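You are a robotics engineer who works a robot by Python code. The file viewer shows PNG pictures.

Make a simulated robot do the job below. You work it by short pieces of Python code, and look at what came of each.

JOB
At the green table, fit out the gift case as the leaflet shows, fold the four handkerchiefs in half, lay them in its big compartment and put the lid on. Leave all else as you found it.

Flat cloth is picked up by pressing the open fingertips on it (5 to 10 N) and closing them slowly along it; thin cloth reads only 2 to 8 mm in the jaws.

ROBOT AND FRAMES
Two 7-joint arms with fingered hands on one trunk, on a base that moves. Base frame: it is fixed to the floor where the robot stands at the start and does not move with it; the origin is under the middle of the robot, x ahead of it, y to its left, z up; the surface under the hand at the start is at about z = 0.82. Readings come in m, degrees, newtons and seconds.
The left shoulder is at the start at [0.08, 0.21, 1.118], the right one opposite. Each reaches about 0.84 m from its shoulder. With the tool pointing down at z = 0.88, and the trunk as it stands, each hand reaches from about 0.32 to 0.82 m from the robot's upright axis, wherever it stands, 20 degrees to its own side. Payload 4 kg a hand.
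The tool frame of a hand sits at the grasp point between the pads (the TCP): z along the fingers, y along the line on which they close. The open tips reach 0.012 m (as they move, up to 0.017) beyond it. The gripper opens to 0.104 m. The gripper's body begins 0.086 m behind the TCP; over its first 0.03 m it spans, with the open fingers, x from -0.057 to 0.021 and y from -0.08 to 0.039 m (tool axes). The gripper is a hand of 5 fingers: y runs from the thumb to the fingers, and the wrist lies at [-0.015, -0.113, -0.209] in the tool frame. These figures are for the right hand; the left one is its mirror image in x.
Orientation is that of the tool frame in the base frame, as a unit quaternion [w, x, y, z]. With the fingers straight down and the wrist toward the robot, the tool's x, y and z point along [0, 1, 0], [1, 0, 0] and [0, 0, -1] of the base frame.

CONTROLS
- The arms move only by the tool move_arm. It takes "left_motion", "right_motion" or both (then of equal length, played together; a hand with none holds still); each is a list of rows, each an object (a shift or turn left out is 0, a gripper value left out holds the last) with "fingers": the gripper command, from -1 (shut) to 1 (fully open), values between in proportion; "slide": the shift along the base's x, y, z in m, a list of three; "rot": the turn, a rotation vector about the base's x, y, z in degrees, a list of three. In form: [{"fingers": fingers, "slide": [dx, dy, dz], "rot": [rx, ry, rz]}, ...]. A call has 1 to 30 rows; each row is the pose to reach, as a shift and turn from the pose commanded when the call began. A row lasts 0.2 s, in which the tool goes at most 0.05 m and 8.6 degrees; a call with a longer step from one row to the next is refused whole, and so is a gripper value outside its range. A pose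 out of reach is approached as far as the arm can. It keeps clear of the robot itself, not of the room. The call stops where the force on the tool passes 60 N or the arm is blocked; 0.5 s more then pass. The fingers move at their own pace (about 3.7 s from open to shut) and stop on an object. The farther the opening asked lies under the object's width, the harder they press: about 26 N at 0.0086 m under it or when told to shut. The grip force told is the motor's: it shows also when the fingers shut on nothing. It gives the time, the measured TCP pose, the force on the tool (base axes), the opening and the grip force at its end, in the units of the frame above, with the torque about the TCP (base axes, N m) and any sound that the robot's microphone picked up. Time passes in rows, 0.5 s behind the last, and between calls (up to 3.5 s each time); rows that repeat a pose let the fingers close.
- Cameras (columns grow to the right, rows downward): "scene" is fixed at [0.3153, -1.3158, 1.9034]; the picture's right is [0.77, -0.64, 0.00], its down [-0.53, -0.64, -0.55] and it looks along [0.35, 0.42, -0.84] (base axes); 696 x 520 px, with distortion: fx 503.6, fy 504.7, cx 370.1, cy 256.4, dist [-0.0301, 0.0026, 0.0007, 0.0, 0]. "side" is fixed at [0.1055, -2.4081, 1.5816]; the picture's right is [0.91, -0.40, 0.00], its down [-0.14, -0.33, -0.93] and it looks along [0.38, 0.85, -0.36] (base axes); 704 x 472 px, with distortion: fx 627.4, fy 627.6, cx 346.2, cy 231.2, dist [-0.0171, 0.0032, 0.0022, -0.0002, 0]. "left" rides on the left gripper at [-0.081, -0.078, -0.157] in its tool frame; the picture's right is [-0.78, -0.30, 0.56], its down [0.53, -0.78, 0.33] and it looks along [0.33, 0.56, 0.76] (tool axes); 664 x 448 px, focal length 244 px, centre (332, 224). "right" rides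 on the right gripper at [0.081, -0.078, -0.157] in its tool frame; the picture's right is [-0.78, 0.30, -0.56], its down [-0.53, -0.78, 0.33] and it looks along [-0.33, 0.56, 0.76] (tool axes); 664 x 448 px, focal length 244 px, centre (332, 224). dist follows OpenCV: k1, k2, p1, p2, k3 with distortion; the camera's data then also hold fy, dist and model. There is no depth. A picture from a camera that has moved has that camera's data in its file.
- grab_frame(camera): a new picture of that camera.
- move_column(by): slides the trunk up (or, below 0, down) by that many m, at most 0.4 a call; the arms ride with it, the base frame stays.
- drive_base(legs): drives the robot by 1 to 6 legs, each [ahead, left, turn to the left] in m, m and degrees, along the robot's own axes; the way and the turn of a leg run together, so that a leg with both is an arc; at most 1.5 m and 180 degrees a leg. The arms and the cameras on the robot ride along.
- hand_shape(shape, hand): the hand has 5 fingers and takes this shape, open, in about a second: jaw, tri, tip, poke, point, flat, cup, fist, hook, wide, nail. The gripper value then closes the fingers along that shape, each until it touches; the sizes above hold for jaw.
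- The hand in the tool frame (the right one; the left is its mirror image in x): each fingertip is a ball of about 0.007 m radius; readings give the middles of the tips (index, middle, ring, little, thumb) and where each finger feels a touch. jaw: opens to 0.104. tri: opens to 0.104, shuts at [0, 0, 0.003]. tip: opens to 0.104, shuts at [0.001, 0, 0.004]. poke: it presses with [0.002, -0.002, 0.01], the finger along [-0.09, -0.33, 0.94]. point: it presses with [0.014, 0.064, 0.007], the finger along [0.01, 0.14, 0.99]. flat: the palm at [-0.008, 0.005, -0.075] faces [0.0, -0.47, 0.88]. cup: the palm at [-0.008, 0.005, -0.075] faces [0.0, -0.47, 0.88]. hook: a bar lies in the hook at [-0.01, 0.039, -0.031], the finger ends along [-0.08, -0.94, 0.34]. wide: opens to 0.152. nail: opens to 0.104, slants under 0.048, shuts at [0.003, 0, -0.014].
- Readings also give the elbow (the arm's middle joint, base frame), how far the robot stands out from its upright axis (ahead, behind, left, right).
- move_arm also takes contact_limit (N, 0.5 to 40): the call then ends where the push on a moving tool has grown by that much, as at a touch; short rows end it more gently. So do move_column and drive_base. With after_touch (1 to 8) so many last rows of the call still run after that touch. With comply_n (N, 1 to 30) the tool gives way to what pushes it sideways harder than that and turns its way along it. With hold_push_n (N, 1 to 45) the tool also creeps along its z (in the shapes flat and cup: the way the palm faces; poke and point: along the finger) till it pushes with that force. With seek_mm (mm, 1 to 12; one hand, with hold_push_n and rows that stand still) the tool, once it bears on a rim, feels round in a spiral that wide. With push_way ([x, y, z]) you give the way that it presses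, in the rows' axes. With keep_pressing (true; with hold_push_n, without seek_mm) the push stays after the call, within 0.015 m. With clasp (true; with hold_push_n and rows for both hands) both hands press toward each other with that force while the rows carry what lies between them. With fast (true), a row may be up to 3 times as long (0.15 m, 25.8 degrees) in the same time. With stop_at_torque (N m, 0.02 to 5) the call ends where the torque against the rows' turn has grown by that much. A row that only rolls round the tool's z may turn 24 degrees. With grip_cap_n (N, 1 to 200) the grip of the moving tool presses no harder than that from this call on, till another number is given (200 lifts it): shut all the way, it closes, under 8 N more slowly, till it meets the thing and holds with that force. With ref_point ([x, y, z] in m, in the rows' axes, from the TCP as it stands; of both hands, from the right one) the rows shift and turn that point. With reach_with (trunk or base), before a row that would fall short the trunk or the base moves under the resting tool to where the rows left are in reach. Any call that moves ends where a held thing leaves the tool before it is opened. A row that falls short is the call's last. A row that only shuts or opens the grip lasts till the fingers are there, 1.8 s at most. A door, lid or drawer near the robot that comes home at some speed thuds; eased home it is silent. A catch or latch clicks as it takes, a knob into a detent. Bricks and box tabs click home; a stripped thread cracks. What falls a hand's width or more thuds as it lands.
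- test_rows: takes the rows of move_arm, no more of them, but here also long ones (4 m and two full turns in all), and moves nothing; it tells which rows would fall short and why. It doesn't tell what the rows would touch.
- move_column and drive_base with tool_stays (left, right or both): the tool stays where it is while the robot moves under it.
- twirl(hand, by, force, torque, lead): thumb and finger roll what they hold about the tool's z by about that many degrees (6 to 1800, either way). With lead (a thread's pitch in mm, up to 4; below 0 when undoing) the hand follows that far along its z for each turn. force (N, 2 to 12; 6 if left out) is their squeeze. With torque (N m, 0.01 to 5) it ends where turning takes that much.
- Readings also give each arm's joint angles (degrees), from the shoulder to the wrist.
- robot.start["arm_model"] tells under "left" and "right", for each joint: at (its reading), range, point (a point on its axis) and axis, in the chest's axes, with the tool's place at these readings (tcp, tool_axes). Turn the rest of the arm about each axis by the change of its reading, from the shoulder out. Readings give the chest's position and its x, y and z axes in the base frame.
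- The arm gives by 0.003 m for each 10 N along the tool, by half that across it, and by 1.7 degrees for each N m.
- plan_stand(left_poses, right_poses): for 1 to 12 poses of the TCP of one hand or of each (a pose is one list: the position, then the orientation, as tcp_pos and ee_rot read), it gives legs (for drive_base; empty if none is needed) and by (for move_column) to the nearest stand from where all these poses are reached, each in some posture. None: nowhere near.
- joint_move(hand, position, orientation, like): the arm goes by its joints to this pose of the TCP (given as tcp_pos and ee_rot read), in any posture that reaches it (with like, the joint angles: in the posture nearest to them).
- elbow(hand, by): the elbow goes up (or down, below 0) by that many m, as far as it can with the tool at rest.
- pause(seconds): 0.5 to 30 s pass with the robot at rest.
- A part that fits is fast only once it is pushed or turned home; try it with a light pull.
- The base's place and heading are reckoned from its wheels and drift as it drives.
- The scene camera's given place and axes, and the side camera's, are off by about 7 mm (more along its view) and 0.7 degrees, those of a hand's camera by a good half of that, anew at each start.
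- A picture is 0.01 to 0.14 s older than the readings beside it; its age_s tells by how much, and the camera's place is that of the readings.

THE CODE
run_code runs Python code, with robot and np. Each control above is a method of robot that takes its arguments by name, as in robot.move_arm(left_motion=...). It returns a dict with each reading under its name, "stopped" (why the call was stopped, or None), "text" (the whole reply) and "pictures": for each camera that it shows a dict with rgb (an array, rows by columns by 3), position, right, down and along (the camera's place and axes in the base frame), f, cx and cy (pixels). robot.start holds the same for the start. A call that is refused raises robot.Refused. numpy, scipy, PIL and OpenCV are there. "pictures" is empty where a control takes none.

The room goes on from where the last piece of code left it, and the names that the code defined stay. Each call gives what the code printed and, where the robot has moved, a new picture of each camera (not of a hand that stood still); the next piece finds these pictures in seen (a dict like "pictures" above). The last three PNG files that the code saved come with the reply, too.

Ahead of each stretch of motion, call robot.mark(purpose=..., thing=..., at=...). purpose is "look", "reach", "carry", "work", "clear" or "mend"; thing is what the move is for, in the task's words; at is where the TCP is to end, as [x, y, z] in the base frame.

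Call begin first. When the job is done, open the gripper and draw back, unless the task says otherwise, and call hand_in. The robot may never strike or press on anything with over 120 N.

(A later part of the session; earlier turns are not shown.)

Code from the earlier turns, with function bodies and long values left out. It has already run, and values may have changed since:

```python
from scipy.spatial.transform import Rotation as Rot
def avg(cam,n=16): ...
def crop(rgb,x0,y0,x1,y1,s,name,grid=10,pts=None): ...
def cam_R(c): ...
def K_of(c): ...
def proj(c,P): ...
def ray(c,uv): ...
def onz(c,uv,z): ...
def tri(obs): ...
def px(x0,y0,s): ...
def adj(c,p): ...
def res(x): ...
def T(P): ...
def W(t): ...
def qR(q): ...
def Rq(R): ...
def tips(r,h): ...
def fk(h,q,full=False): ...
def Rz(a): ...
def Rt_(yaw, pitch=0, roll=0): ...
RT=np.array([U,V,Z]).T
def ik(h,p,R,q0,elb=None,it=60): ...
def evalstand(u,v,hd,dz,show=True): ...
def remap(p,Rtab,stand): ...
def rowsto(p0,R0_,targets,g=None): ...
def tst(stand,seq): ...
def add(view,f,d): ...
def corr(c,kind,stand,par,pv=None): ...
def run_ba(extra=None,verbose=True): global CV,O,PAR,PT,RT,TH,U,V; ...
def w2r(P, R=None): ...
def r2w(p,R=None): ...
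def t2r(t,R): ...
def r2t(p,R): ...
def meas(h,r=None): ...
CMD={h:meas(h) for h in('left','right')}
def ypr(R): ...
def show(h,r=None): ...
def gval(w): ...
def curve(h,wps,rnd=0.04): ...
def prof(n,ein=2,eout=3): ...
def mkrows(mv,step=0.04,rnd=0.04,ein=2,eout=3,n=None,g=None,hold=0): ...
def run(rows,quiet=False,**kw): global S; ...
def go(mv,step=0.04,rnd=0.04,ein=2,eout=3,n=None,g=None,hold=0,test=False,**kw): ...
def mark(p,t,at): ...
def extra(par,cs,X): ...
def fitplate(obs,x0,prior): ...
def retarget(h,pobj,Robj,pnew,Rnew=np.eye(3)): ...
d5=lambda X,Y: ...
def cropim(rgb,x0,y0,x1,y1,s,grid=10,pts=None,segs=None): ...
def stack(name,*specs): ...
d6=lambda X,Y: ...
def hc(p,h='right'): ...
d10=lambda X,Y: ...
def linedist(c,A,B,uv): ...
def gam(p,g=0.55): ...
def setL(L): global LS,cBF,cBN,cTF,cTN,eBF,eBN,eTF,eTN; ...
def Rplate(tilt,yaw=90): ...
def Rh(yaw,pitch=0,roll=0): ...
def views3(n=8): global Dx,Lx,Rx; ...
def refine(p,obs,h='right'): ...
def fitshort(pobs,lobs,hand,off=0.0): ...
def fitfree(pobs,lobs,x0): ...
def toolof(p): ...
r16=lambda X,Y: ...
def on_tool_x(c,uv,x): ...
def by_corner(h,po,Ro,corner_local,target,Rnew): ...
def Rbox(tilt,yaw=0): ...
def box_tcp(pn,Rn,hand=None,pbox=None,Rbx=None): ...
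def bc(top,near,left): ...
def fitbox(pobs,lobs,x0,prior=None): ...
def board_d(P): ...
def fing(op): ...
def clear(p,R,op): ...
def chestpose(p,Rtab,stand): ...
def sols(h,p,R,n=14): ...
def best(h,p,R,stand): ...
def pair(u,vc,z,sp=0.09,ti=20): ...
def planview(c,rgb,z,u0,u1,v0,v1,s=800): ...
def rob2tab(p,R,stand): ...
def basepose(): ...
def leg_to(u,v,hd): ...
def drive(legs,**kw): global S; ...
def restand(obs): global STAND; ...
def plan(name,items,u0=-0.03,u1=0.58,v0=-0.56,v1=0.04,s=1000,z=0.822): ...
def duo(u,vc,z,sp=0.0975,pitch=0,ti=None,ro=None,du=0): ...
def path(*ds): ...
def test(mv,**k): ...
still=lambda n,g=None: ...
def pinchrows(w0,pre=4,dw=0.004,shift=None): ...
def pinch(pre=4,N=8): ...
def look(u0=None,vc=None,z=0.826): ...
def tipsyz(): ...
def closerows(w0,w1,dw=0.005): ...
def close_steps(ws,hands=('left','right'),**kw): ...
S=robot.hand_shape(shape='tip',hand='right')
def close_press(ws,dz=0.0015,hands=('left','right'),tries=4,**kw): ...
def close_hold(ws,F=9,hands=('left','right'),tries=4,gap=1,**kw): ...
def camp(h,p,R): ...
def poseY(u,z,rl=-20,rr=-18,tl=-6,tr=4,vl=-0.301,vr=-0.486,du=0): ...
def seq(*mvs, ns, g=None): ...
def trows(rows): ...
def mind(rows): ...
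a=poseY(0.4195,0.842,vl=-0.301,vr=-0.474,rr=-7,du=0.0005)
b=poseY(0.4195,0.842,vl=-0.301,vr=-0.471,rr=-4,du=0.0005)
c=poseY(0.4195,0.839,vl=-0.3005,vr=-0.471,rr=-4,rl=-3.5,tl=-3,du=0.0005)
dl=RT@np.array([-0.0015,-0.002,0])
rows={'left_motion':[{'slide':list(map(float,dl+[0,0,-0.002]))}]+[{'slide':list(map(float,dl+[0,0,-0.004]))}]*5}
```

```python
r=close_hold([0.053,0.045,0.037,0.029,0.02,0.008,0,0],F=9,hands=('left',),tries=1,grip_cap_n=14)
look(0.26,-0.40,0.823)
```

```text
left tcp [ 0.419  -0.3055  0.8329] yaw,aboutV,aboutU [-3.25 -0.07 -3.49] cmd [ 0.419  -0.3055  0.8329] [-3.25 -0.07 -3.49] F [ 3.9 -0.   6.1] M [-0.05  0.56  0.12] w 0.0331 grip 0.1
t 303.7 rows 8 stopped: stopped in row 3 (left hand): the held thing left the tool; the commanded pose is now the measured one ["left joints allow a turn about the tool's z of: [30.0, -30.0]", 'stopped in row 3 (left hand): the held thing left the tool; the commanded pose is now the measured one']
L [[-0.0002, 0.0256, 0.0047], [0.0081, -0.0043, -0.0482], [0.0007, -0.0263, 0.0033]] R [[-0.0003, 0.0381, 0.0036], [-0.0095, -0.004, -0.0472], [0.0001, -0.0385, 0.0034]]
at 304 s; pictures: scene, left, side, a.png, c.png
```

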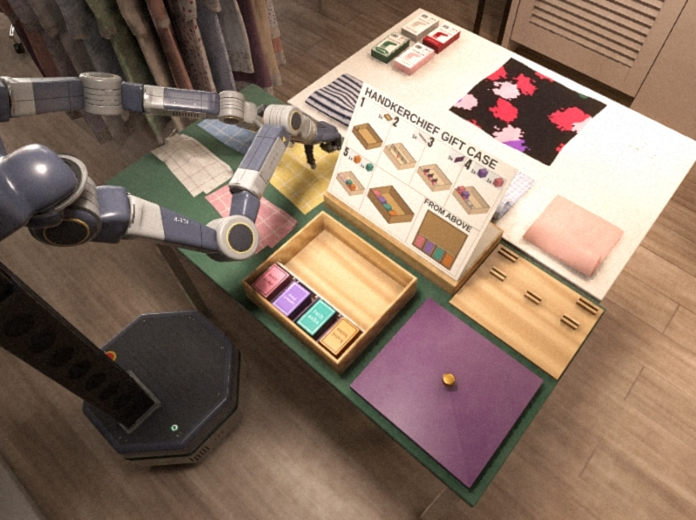

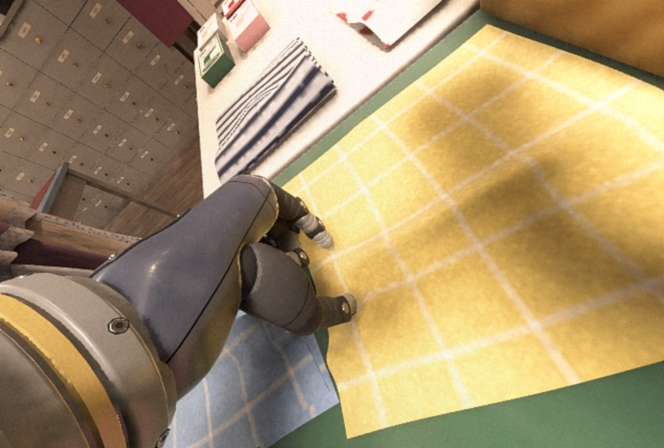

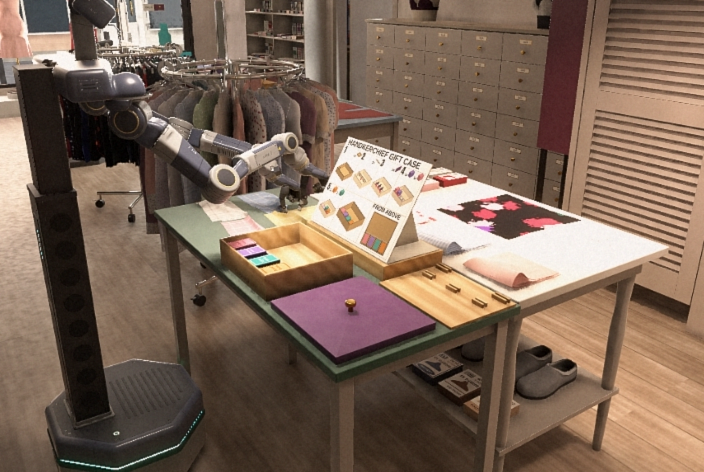

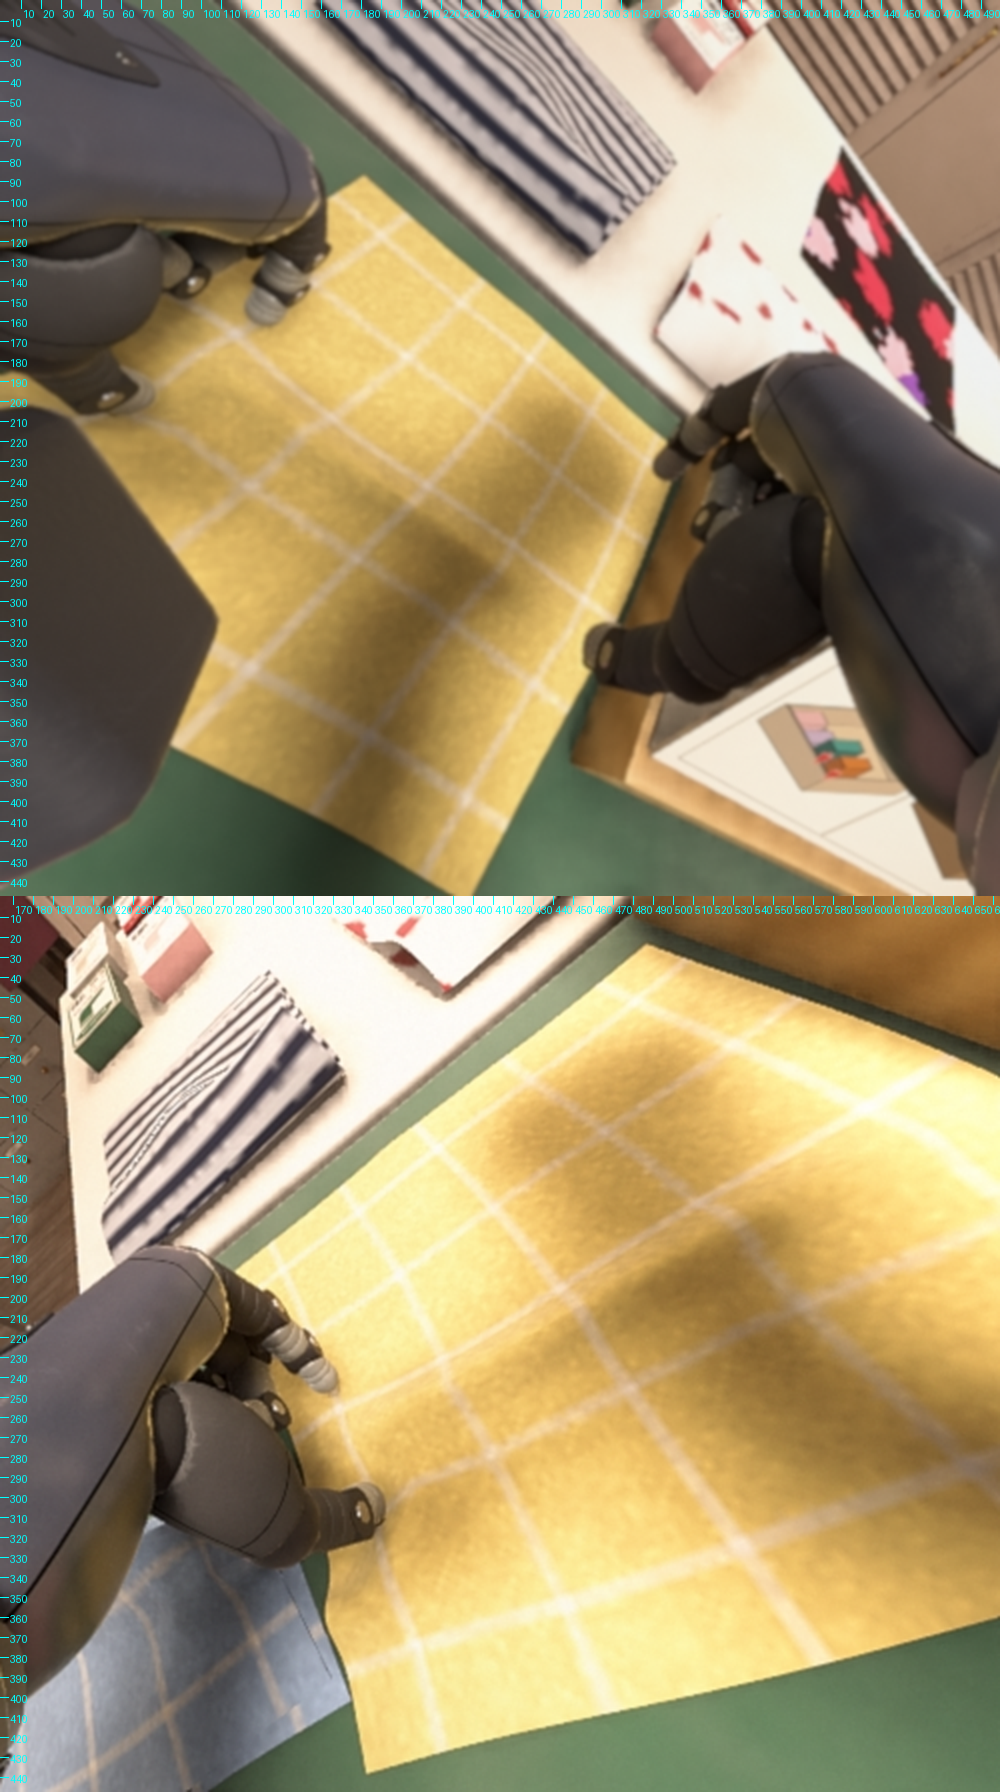

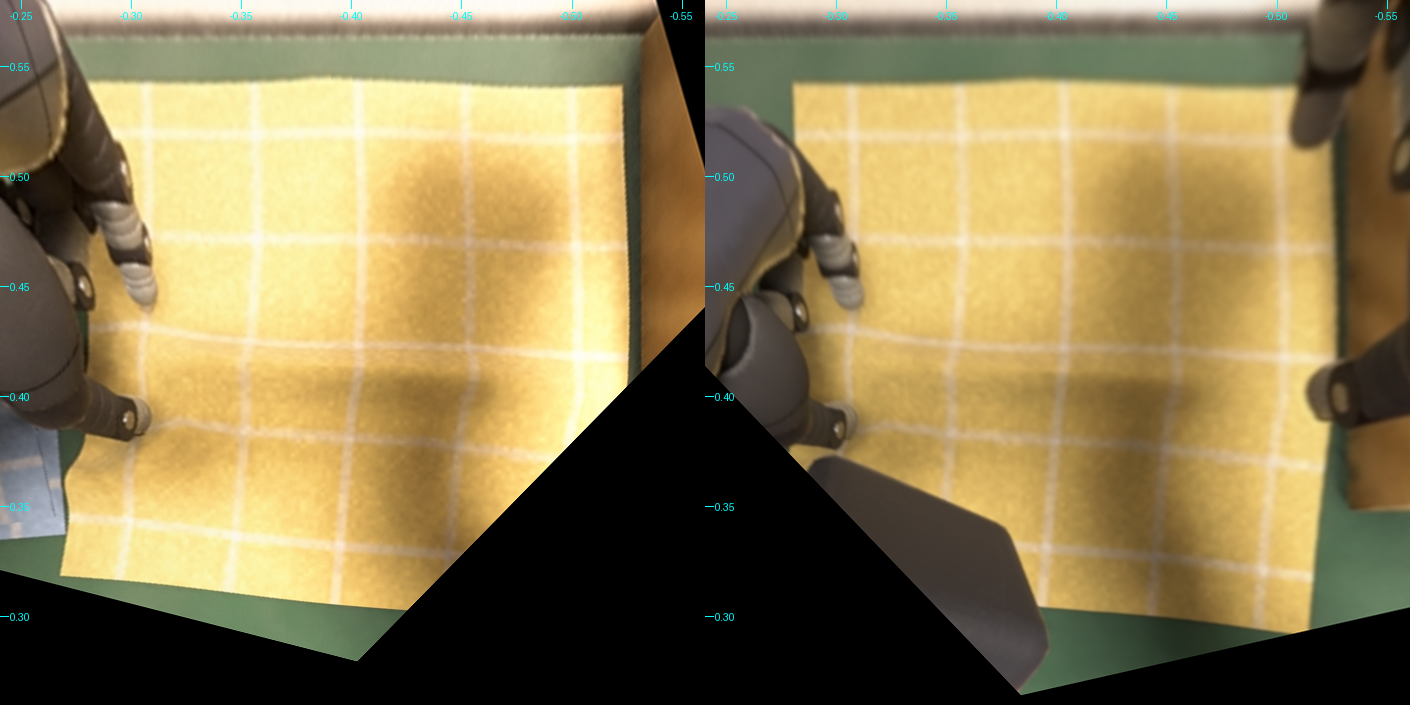

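```python
R_=Rh(-3,1,-3.5); print('index z offset for pitch +1:',(R_@np.array([0,0.035,0]))[2], ypr(R_))
sg=-np.sign((R_@np.array([0,0.035,0]))[2])
mark('mend','yellow handkerchief',(0.429,-0.305,0.832))
a={'left':(np.array([0.421,-0.3055,0.837]),Rh(-3,0.3*sg,-3.5))}
b={'left':(np.array([0.4285,-0.3055,0.8375]),Rh(-3,0.7*sg,-3.5))}
rows=seq(a,b,b,ns=[1,2,1],g=(1,gval(0.056)))
run(rows)
rows={'left_motion':[{'slide':[0,0,-0.002]}]+[{'slide':[0,0,-0.004]}]*5}
r=run(rows,hold_push_n=9.5); tipsyz(); print(S['left_mean force'])
look(0.26,-0.40,0.823)
```

```text
index z offset for pitch +1: -0.0006108342253049228 [-3.   1.  -3.5]
left tcp [ 0.4271 -0.3034  0.8349] yaw,aboutV,aboutU [-2.79  0.83 -3.36] cmd [ 0.4285 -0.3055  0.8375] [-3.   0.7 -3.5] F [ 0.1 -0.8  1.6] M [0.09 0.2  0.28] w 0.057 grip 0.2
t 305.8 rows 4 stopped: None ["left joints allow a turn about the tool's z of: [30.0, -30.0]"]
left tcp [ 0.428  -0.3041  0.8323] yaw,aboutV,aboutU [-2.77  0.2  -3.56] cmd [ 0.428  -0.3041  0.8323] [-2.77  0.2  -3.56] F [-1.6  0.4  9.1] M [0.05 0.01 0.29] w 0.0556 grip 0.0
t 307.1 rows 6 stopped: None ["left joints allow a turn about the tool's z of: [20.0, -20.0]"]
L [[0.0001, 0.0338, 0.0035], [0.0079, -0.0036, -0.0468], [-0.0004, -0.0361, 0.0028]] R [[-0.0003, 0.0381, 0.0036], [-0.0095, -0.004, -0.0472], [0.0001, -0.0385, 0.0034]]
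[-1.05, 0.49, 9.44]
at 307 s; pictures: scene, left, side, a.png, c.png
```

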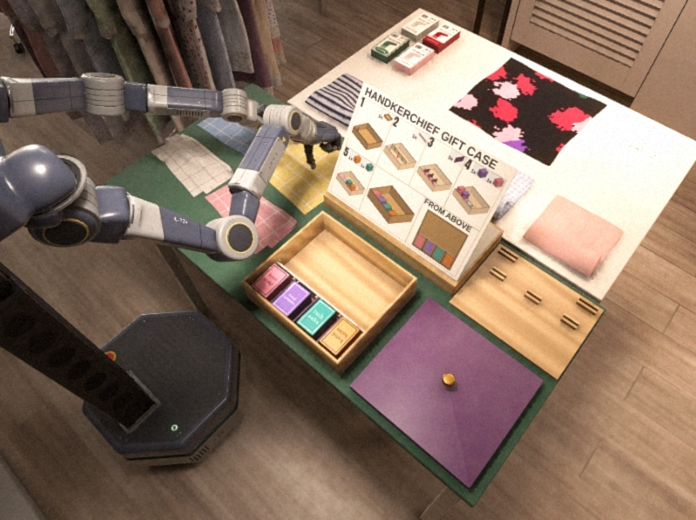

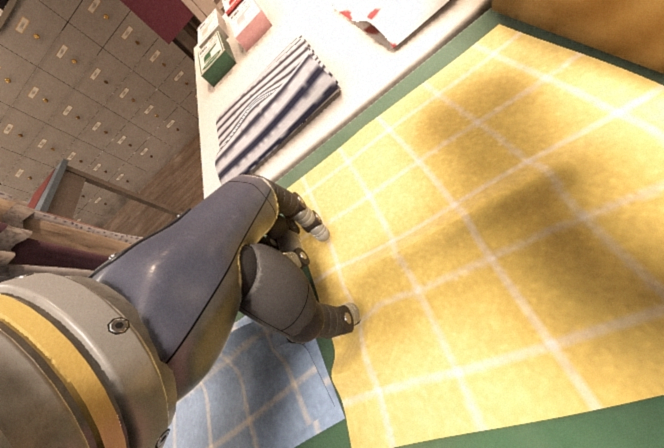

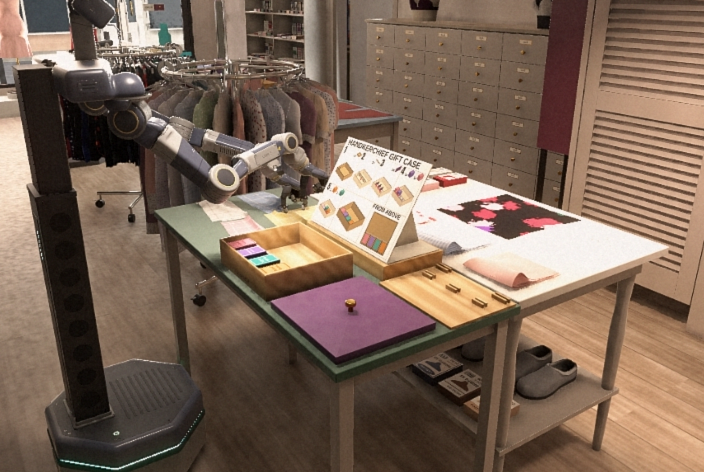

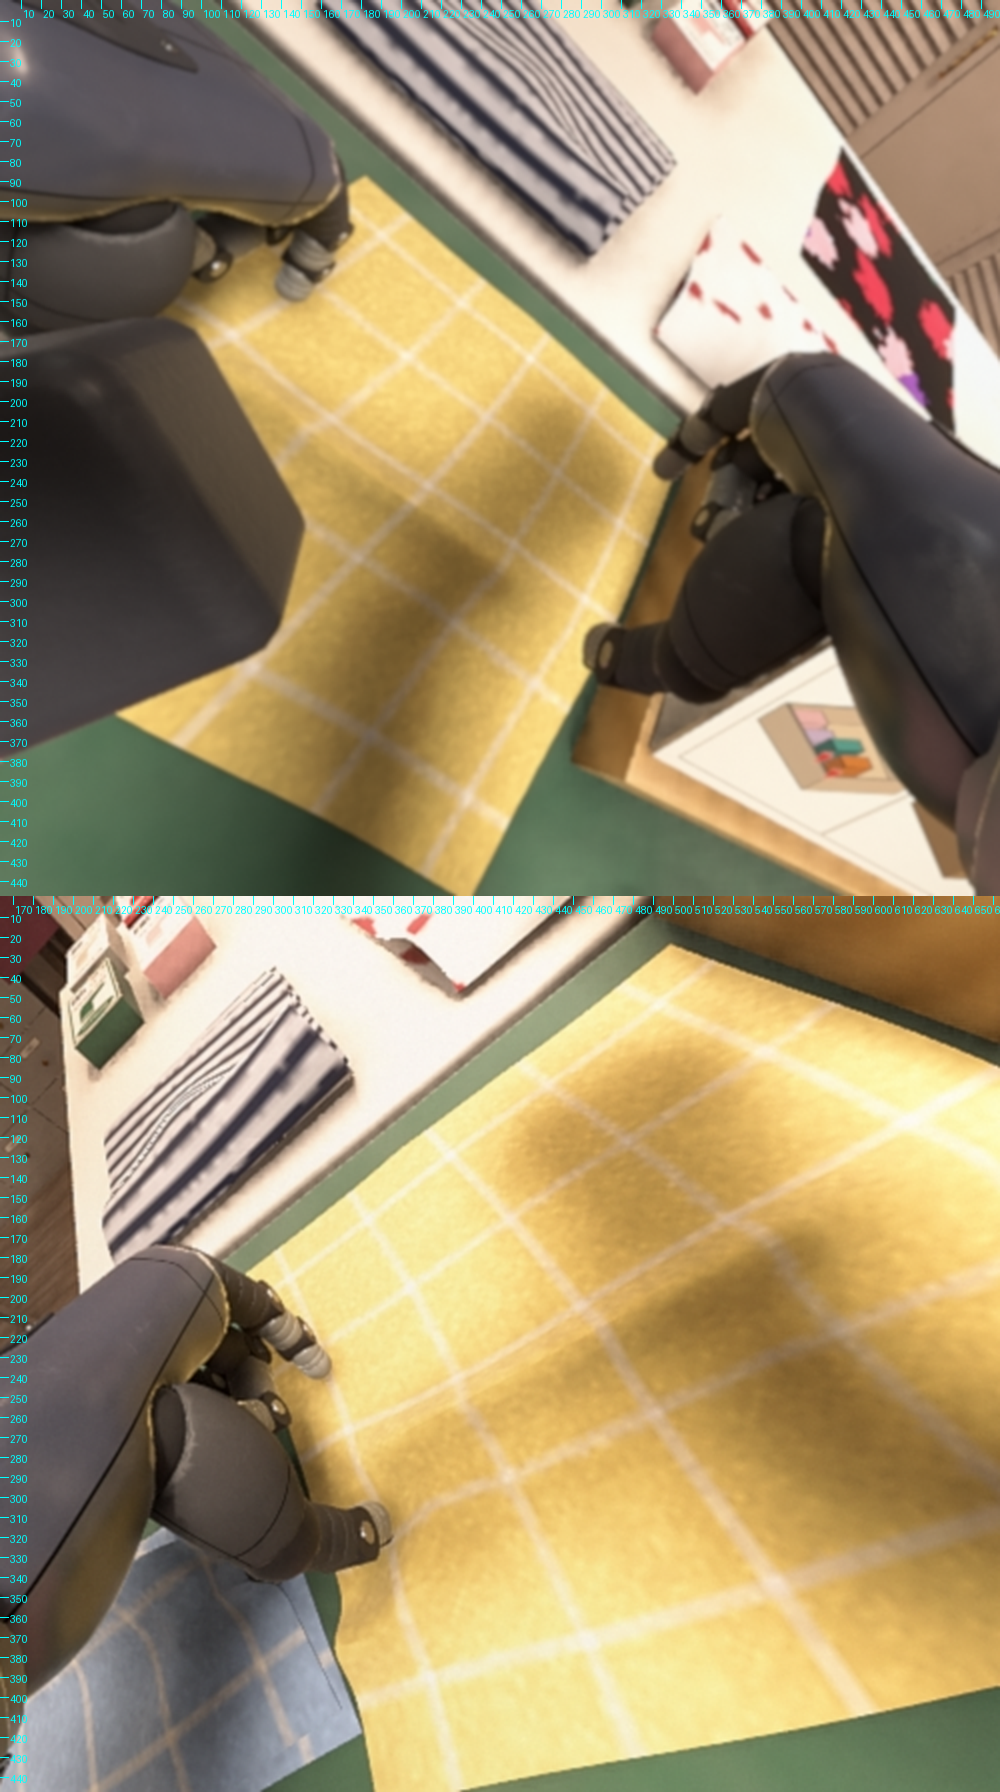

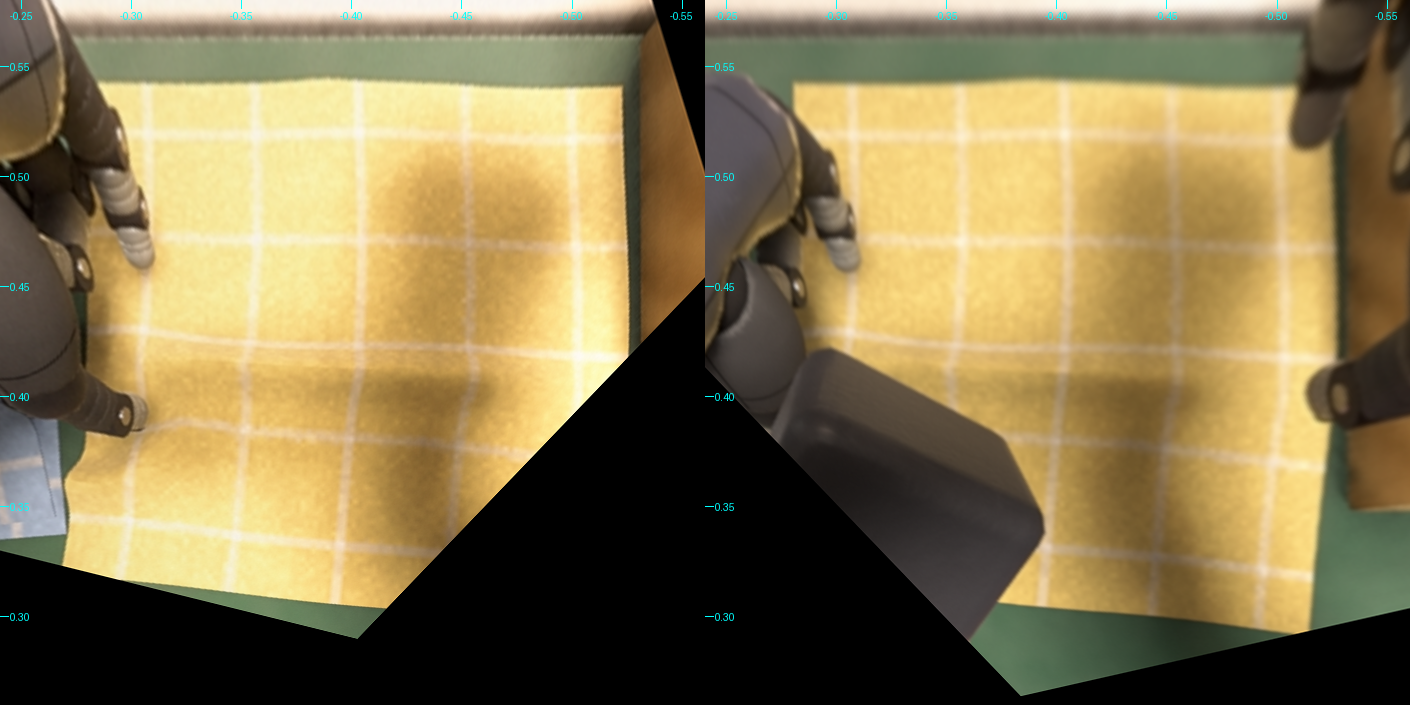

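```python
mark('work','yellow handkerchief',(0.428,-0.304,0.831))
r=close_hold([0.048,0.040,0.032,0.024],F=9.5,hands=('left',),tries=1,grip_cap_n=14)
look(0.26,-0.40,0.823)
```

```text
left tcp [ 0.4271 -0.305   0.8309] yaw,aboutV,aboutU [-2.87  0.76 -3.61] cmd [ 0.4271 -0.305   0.8309] [-2.87  0.76 -3.61] F [-0.7 -0.5 12.2] M [0.16 0.54 0.16] w 0.0161 grip 1.6
t 308.8 rows 4 stopped: None ["left joints allow a turn about the tool's z of: [20.0, -20.0]"]
L [[-0.0014, 0.0077, 0.0018], [0.0077, -0.0029, -0.0568], [-0.0001, -0.0109, 0.0015]] R [[-0.0003, 0.0381, 0.0036], [-0.0095, -0.004, -0.0472], [0.0001, -0.0385, 0.0034]]
at 309 s; pictures: scene, left, side, a.png, c.png
```

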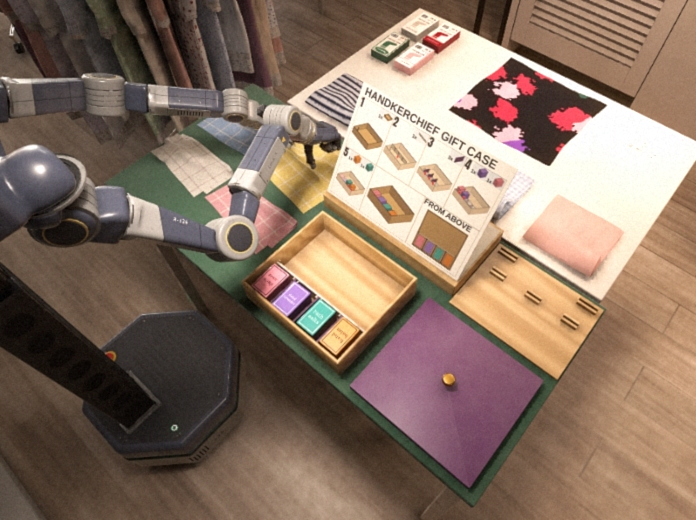

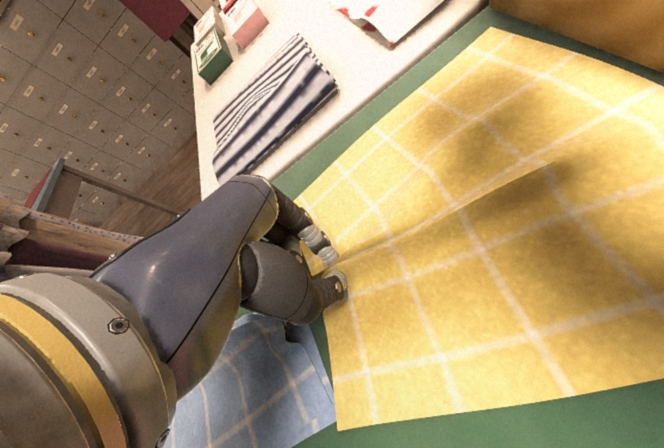

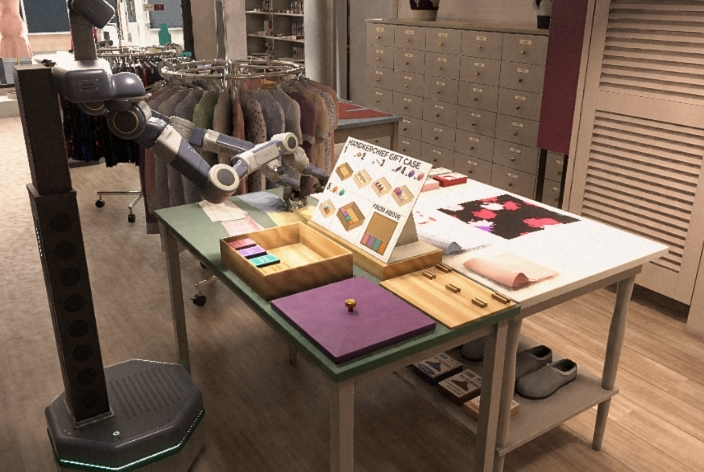

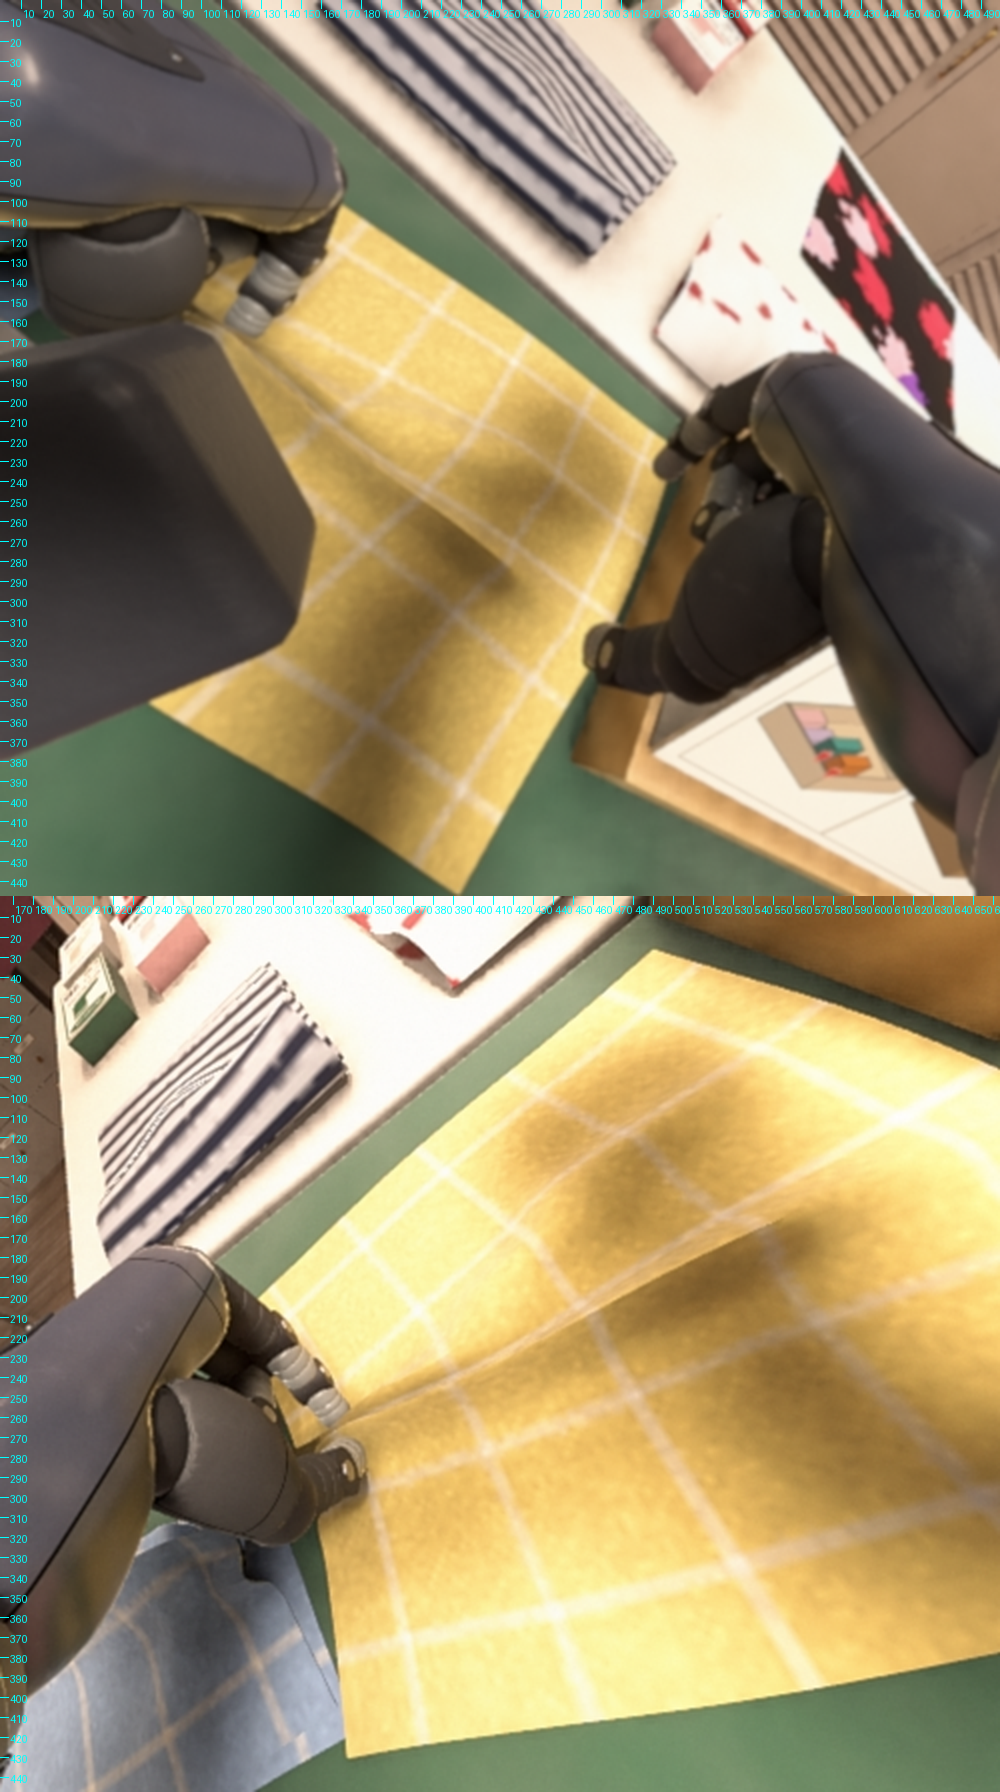

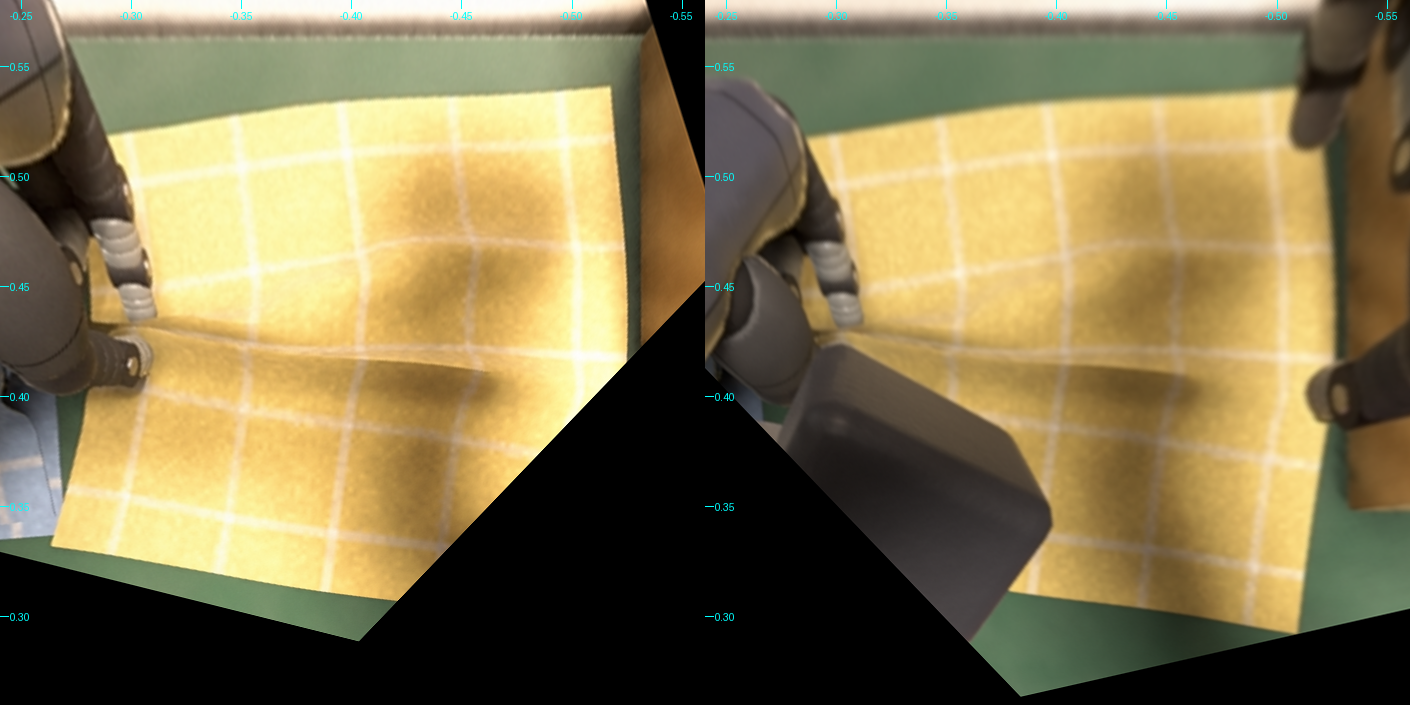

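```python
r=close_hold([0.008,0,0],F=8,hands=('left',),tries=1,grip_cap_n=14)
mark('reach','yellow handkerchief',(0.421,-0.471,0.832))
pl=np.array([0.425,-0.304,0.838])
def pY(rl,tl,zr,zl=0.838): return {'left':(np.array([0.425,-0.304,zl]),Rh(tl,0.3,rl)),'right':(np.array([0.4225,-0.4695,zr]),Rh(3,0.4,-3))}
rows=seq(pY(-17,-6,0.90),pY(-21,-8,0.865),pY(-21,-8,0.841),ns=[3,2,2])
rows['right_motion'][0]['fingers']=gval(0.064)
print(mind(rows))
if S['left_gripper_width']>0.003 and trows(rows): run(rows)
look(0.26,-0.40,0.823)
```

```text
left tcp [ 0.4272 -0.3049  0.8308] yaw,aboutV,aboutU [-3.02  0.52 -3.71] cmd [ 0.4272 -0.3049  0.8308] [-3.02  0.52 -3.71] F [ 0.6 -1.5  7.2] M [0.18 0.41 0.2 ] w 0.0117 grip 13.9
t 310.1 rows 3 stopped: None ["left joints allow a turn about the tool's z of: [20.0, -20.0]"]
L [[-0.0017, 0.006, 0.0018], [0.0091, -0.0016, -0.0582], [-0.0007, -0.0087, 0.0002]] R [[-0.0003, 0.0381, 0.0036], [-0.0095, -0.004, -0.0472], [0.0001, -0.0385, 0.0034]]
[0.071 0.067 0.07  0.069 0.072 0.073 0.075]
['every row is in reach']
left tcp [ 0.4252 -0.3032  0.8348] yaw,aboutV,aboutU [ -7.86   0.47 -20.95] cmd [ 0.425 -0.304  0.838] [ -8.    0.3 -21. ] F [ 1.5 -0.8  2.4] M [0.14 0.48 0.26] w 0.0115 grip 13.7
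right tcp [ 0.4208 -0.4709  0.8373] yaw,aboutV,aboutU [ 2.93  0.09 -3.17] cmd [ 0.4225 -0.4695  0.841 ] [ 3.   0.4 -3. ] F [-1.2 -1.3  2.8] M [0.38 0.01 0.31] w 0.0648 grip 0.0
t 312.5 rows 7 stopped: None ["left joints allow a turn about the tool's z of: [0.0, -50.0]", "right joints allow a turn about the tool's z of: [70.0, -60.0]"]
at 313 s; pictures: scene, right, left, side, a.png, c.png
```

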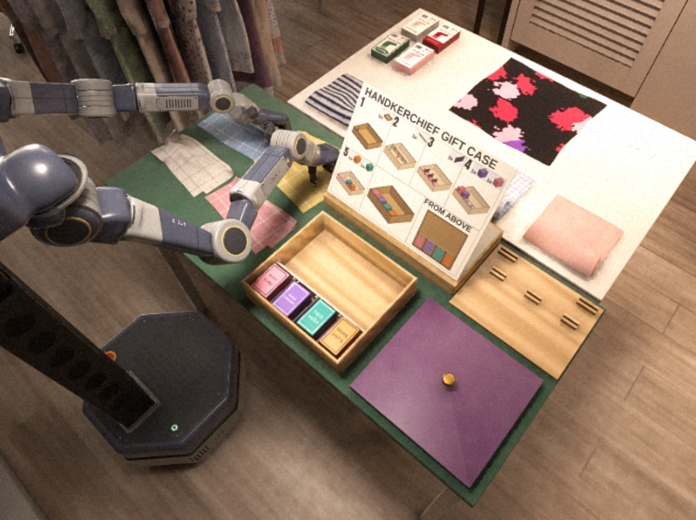

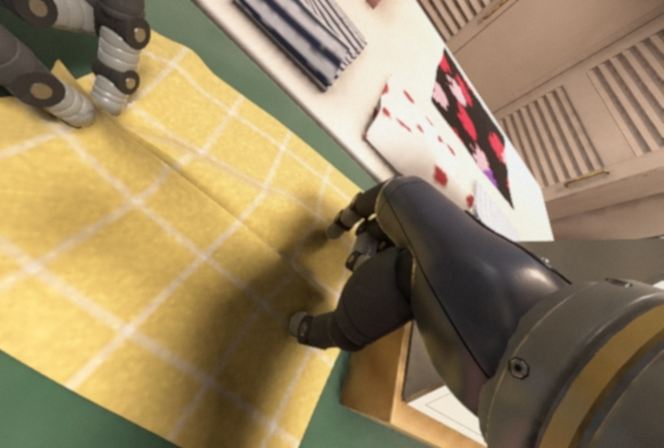

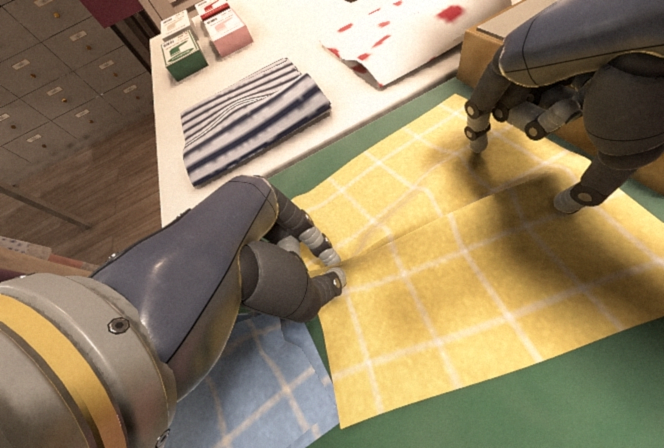

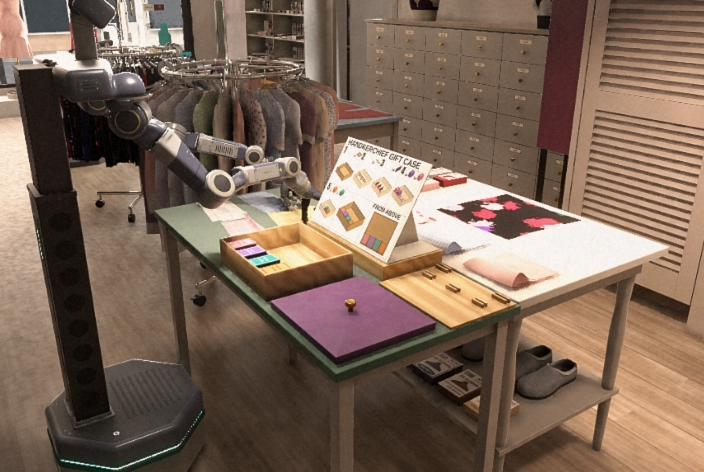

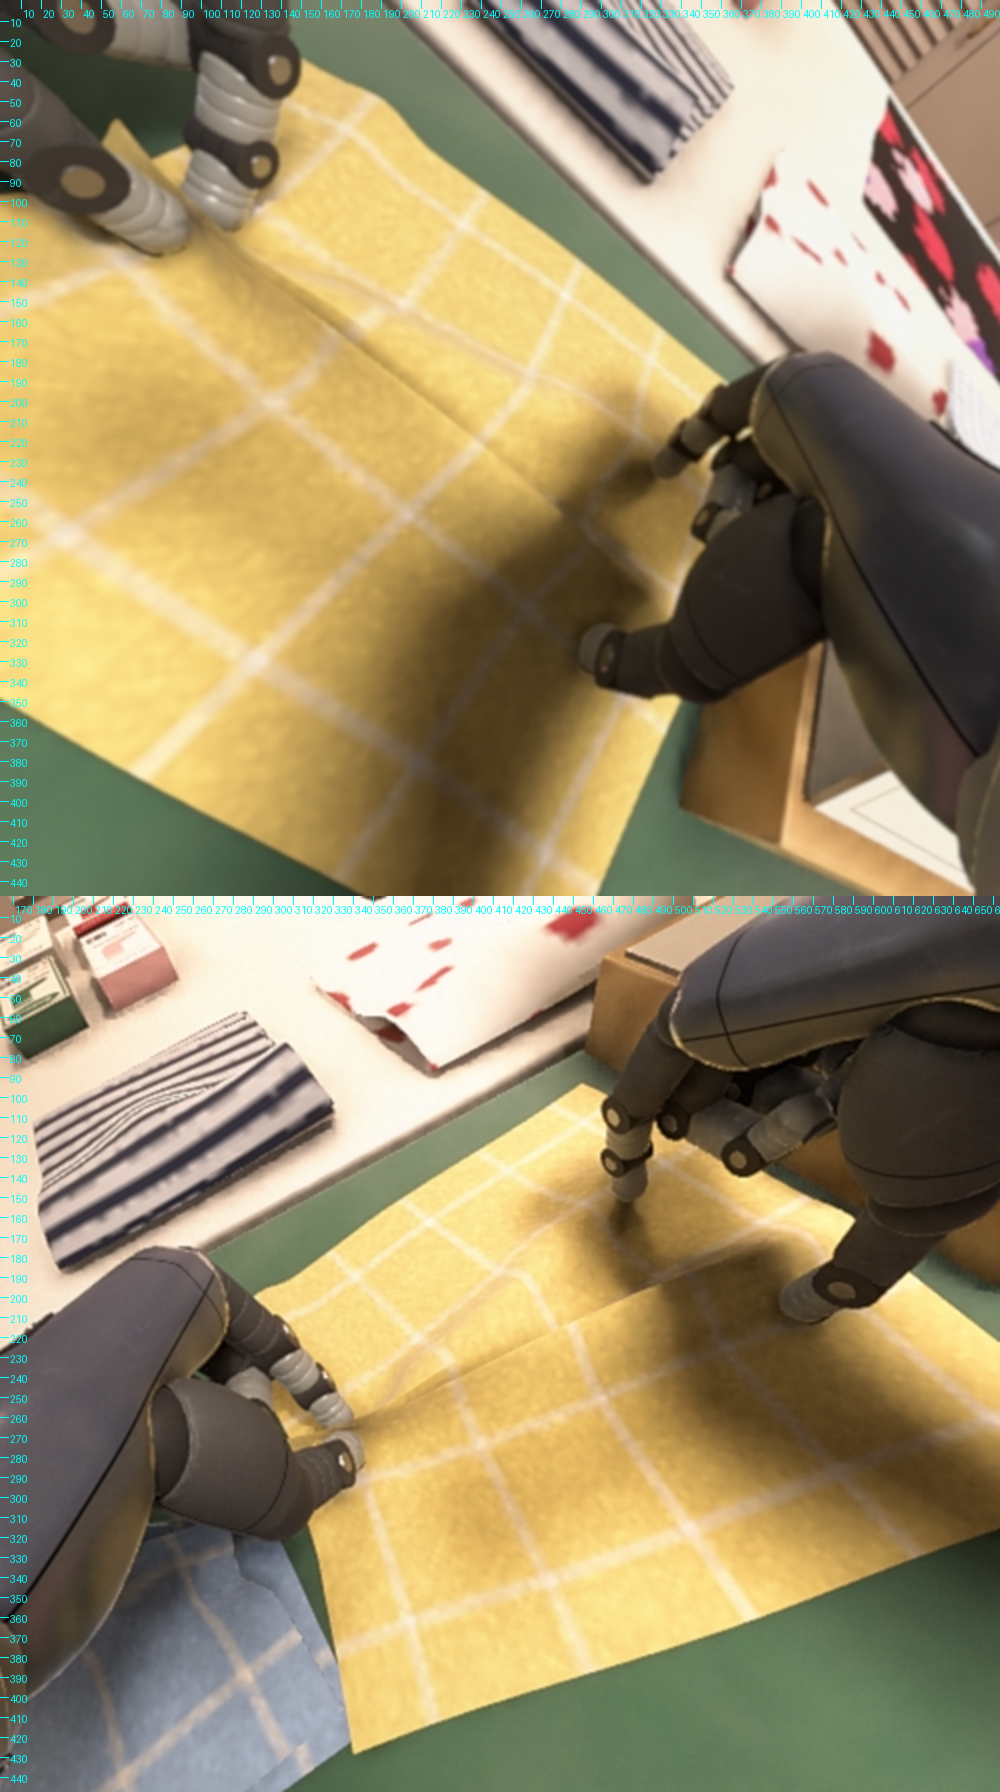

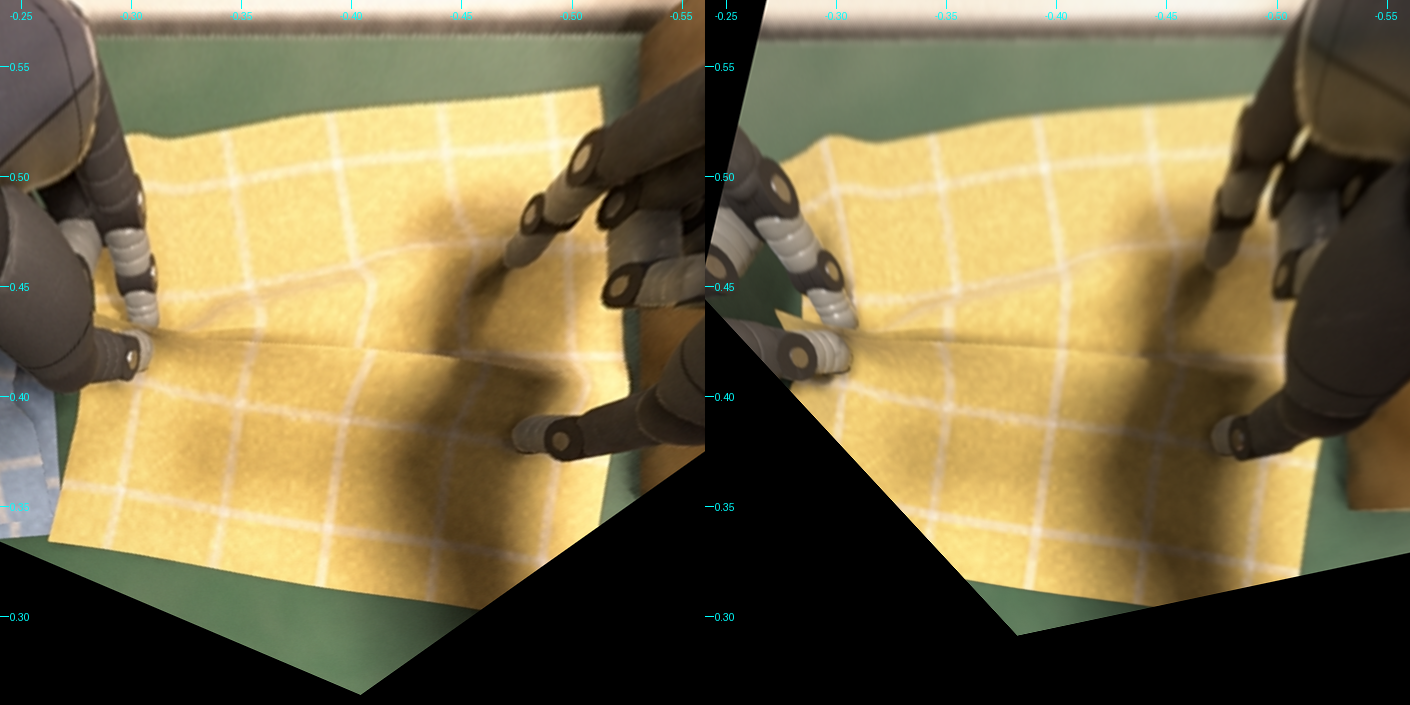

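```python
mark('work','yellow handkerchief',(0.421,-0.468,0.831))
dl=RT@np.array([0.0005,0.003,0])
rows={'right_motion':[{'slide':list(map(float,dl+[0,0,-0.002]))}]+[{'slide':list(map(float,dl+[0,0,-0.004]))}]*5}
r=run(rows,hold_push_n=9.5); tipsyz(); print(S['right_mean force'])
if 'right_touch' not in S['text']:
    r=close_hold([0.056,0.048,0.040,0.032,0.024],F=9.5,hands=('right',),tries=1,grip_cap_n=14)
look(0.26,-0.40,0.823)
```

```text
right tcp [ 0.422  -0.468   0.8318] yaw,aboutV,aboutU [ 2.93  0.02 -3.26] cmd [ 0.422  -0.468   0.8318] [ 2.93  0.02 -3.26] F [-1.3 -1.1  8.5] M [0.28 0.27 0.27] w 0.0642 grip 0.2
t 314.1 rows 6 stopped: None ['right_touch: [[0.0027, 0.0414, 0.0118], -, -, -, -]', "right joints allow a turn about the tool's z of: [70.0, -60.0]"]
L [[-0.0017, 0.006, 0.0018], [0.0091, -0.0016, -0.0582], [-0.0007, -0.0087, 0.0002]] R [[-0.0003, 0.0383, 0.0045], [-0.0095, -0.004, -0.0472], [-0.0003, -0.0407, 0.0032]]
[-1.05, -1.84, 8.66]
at 314 s; pictures: scene, right, side, a.png, c.png
```

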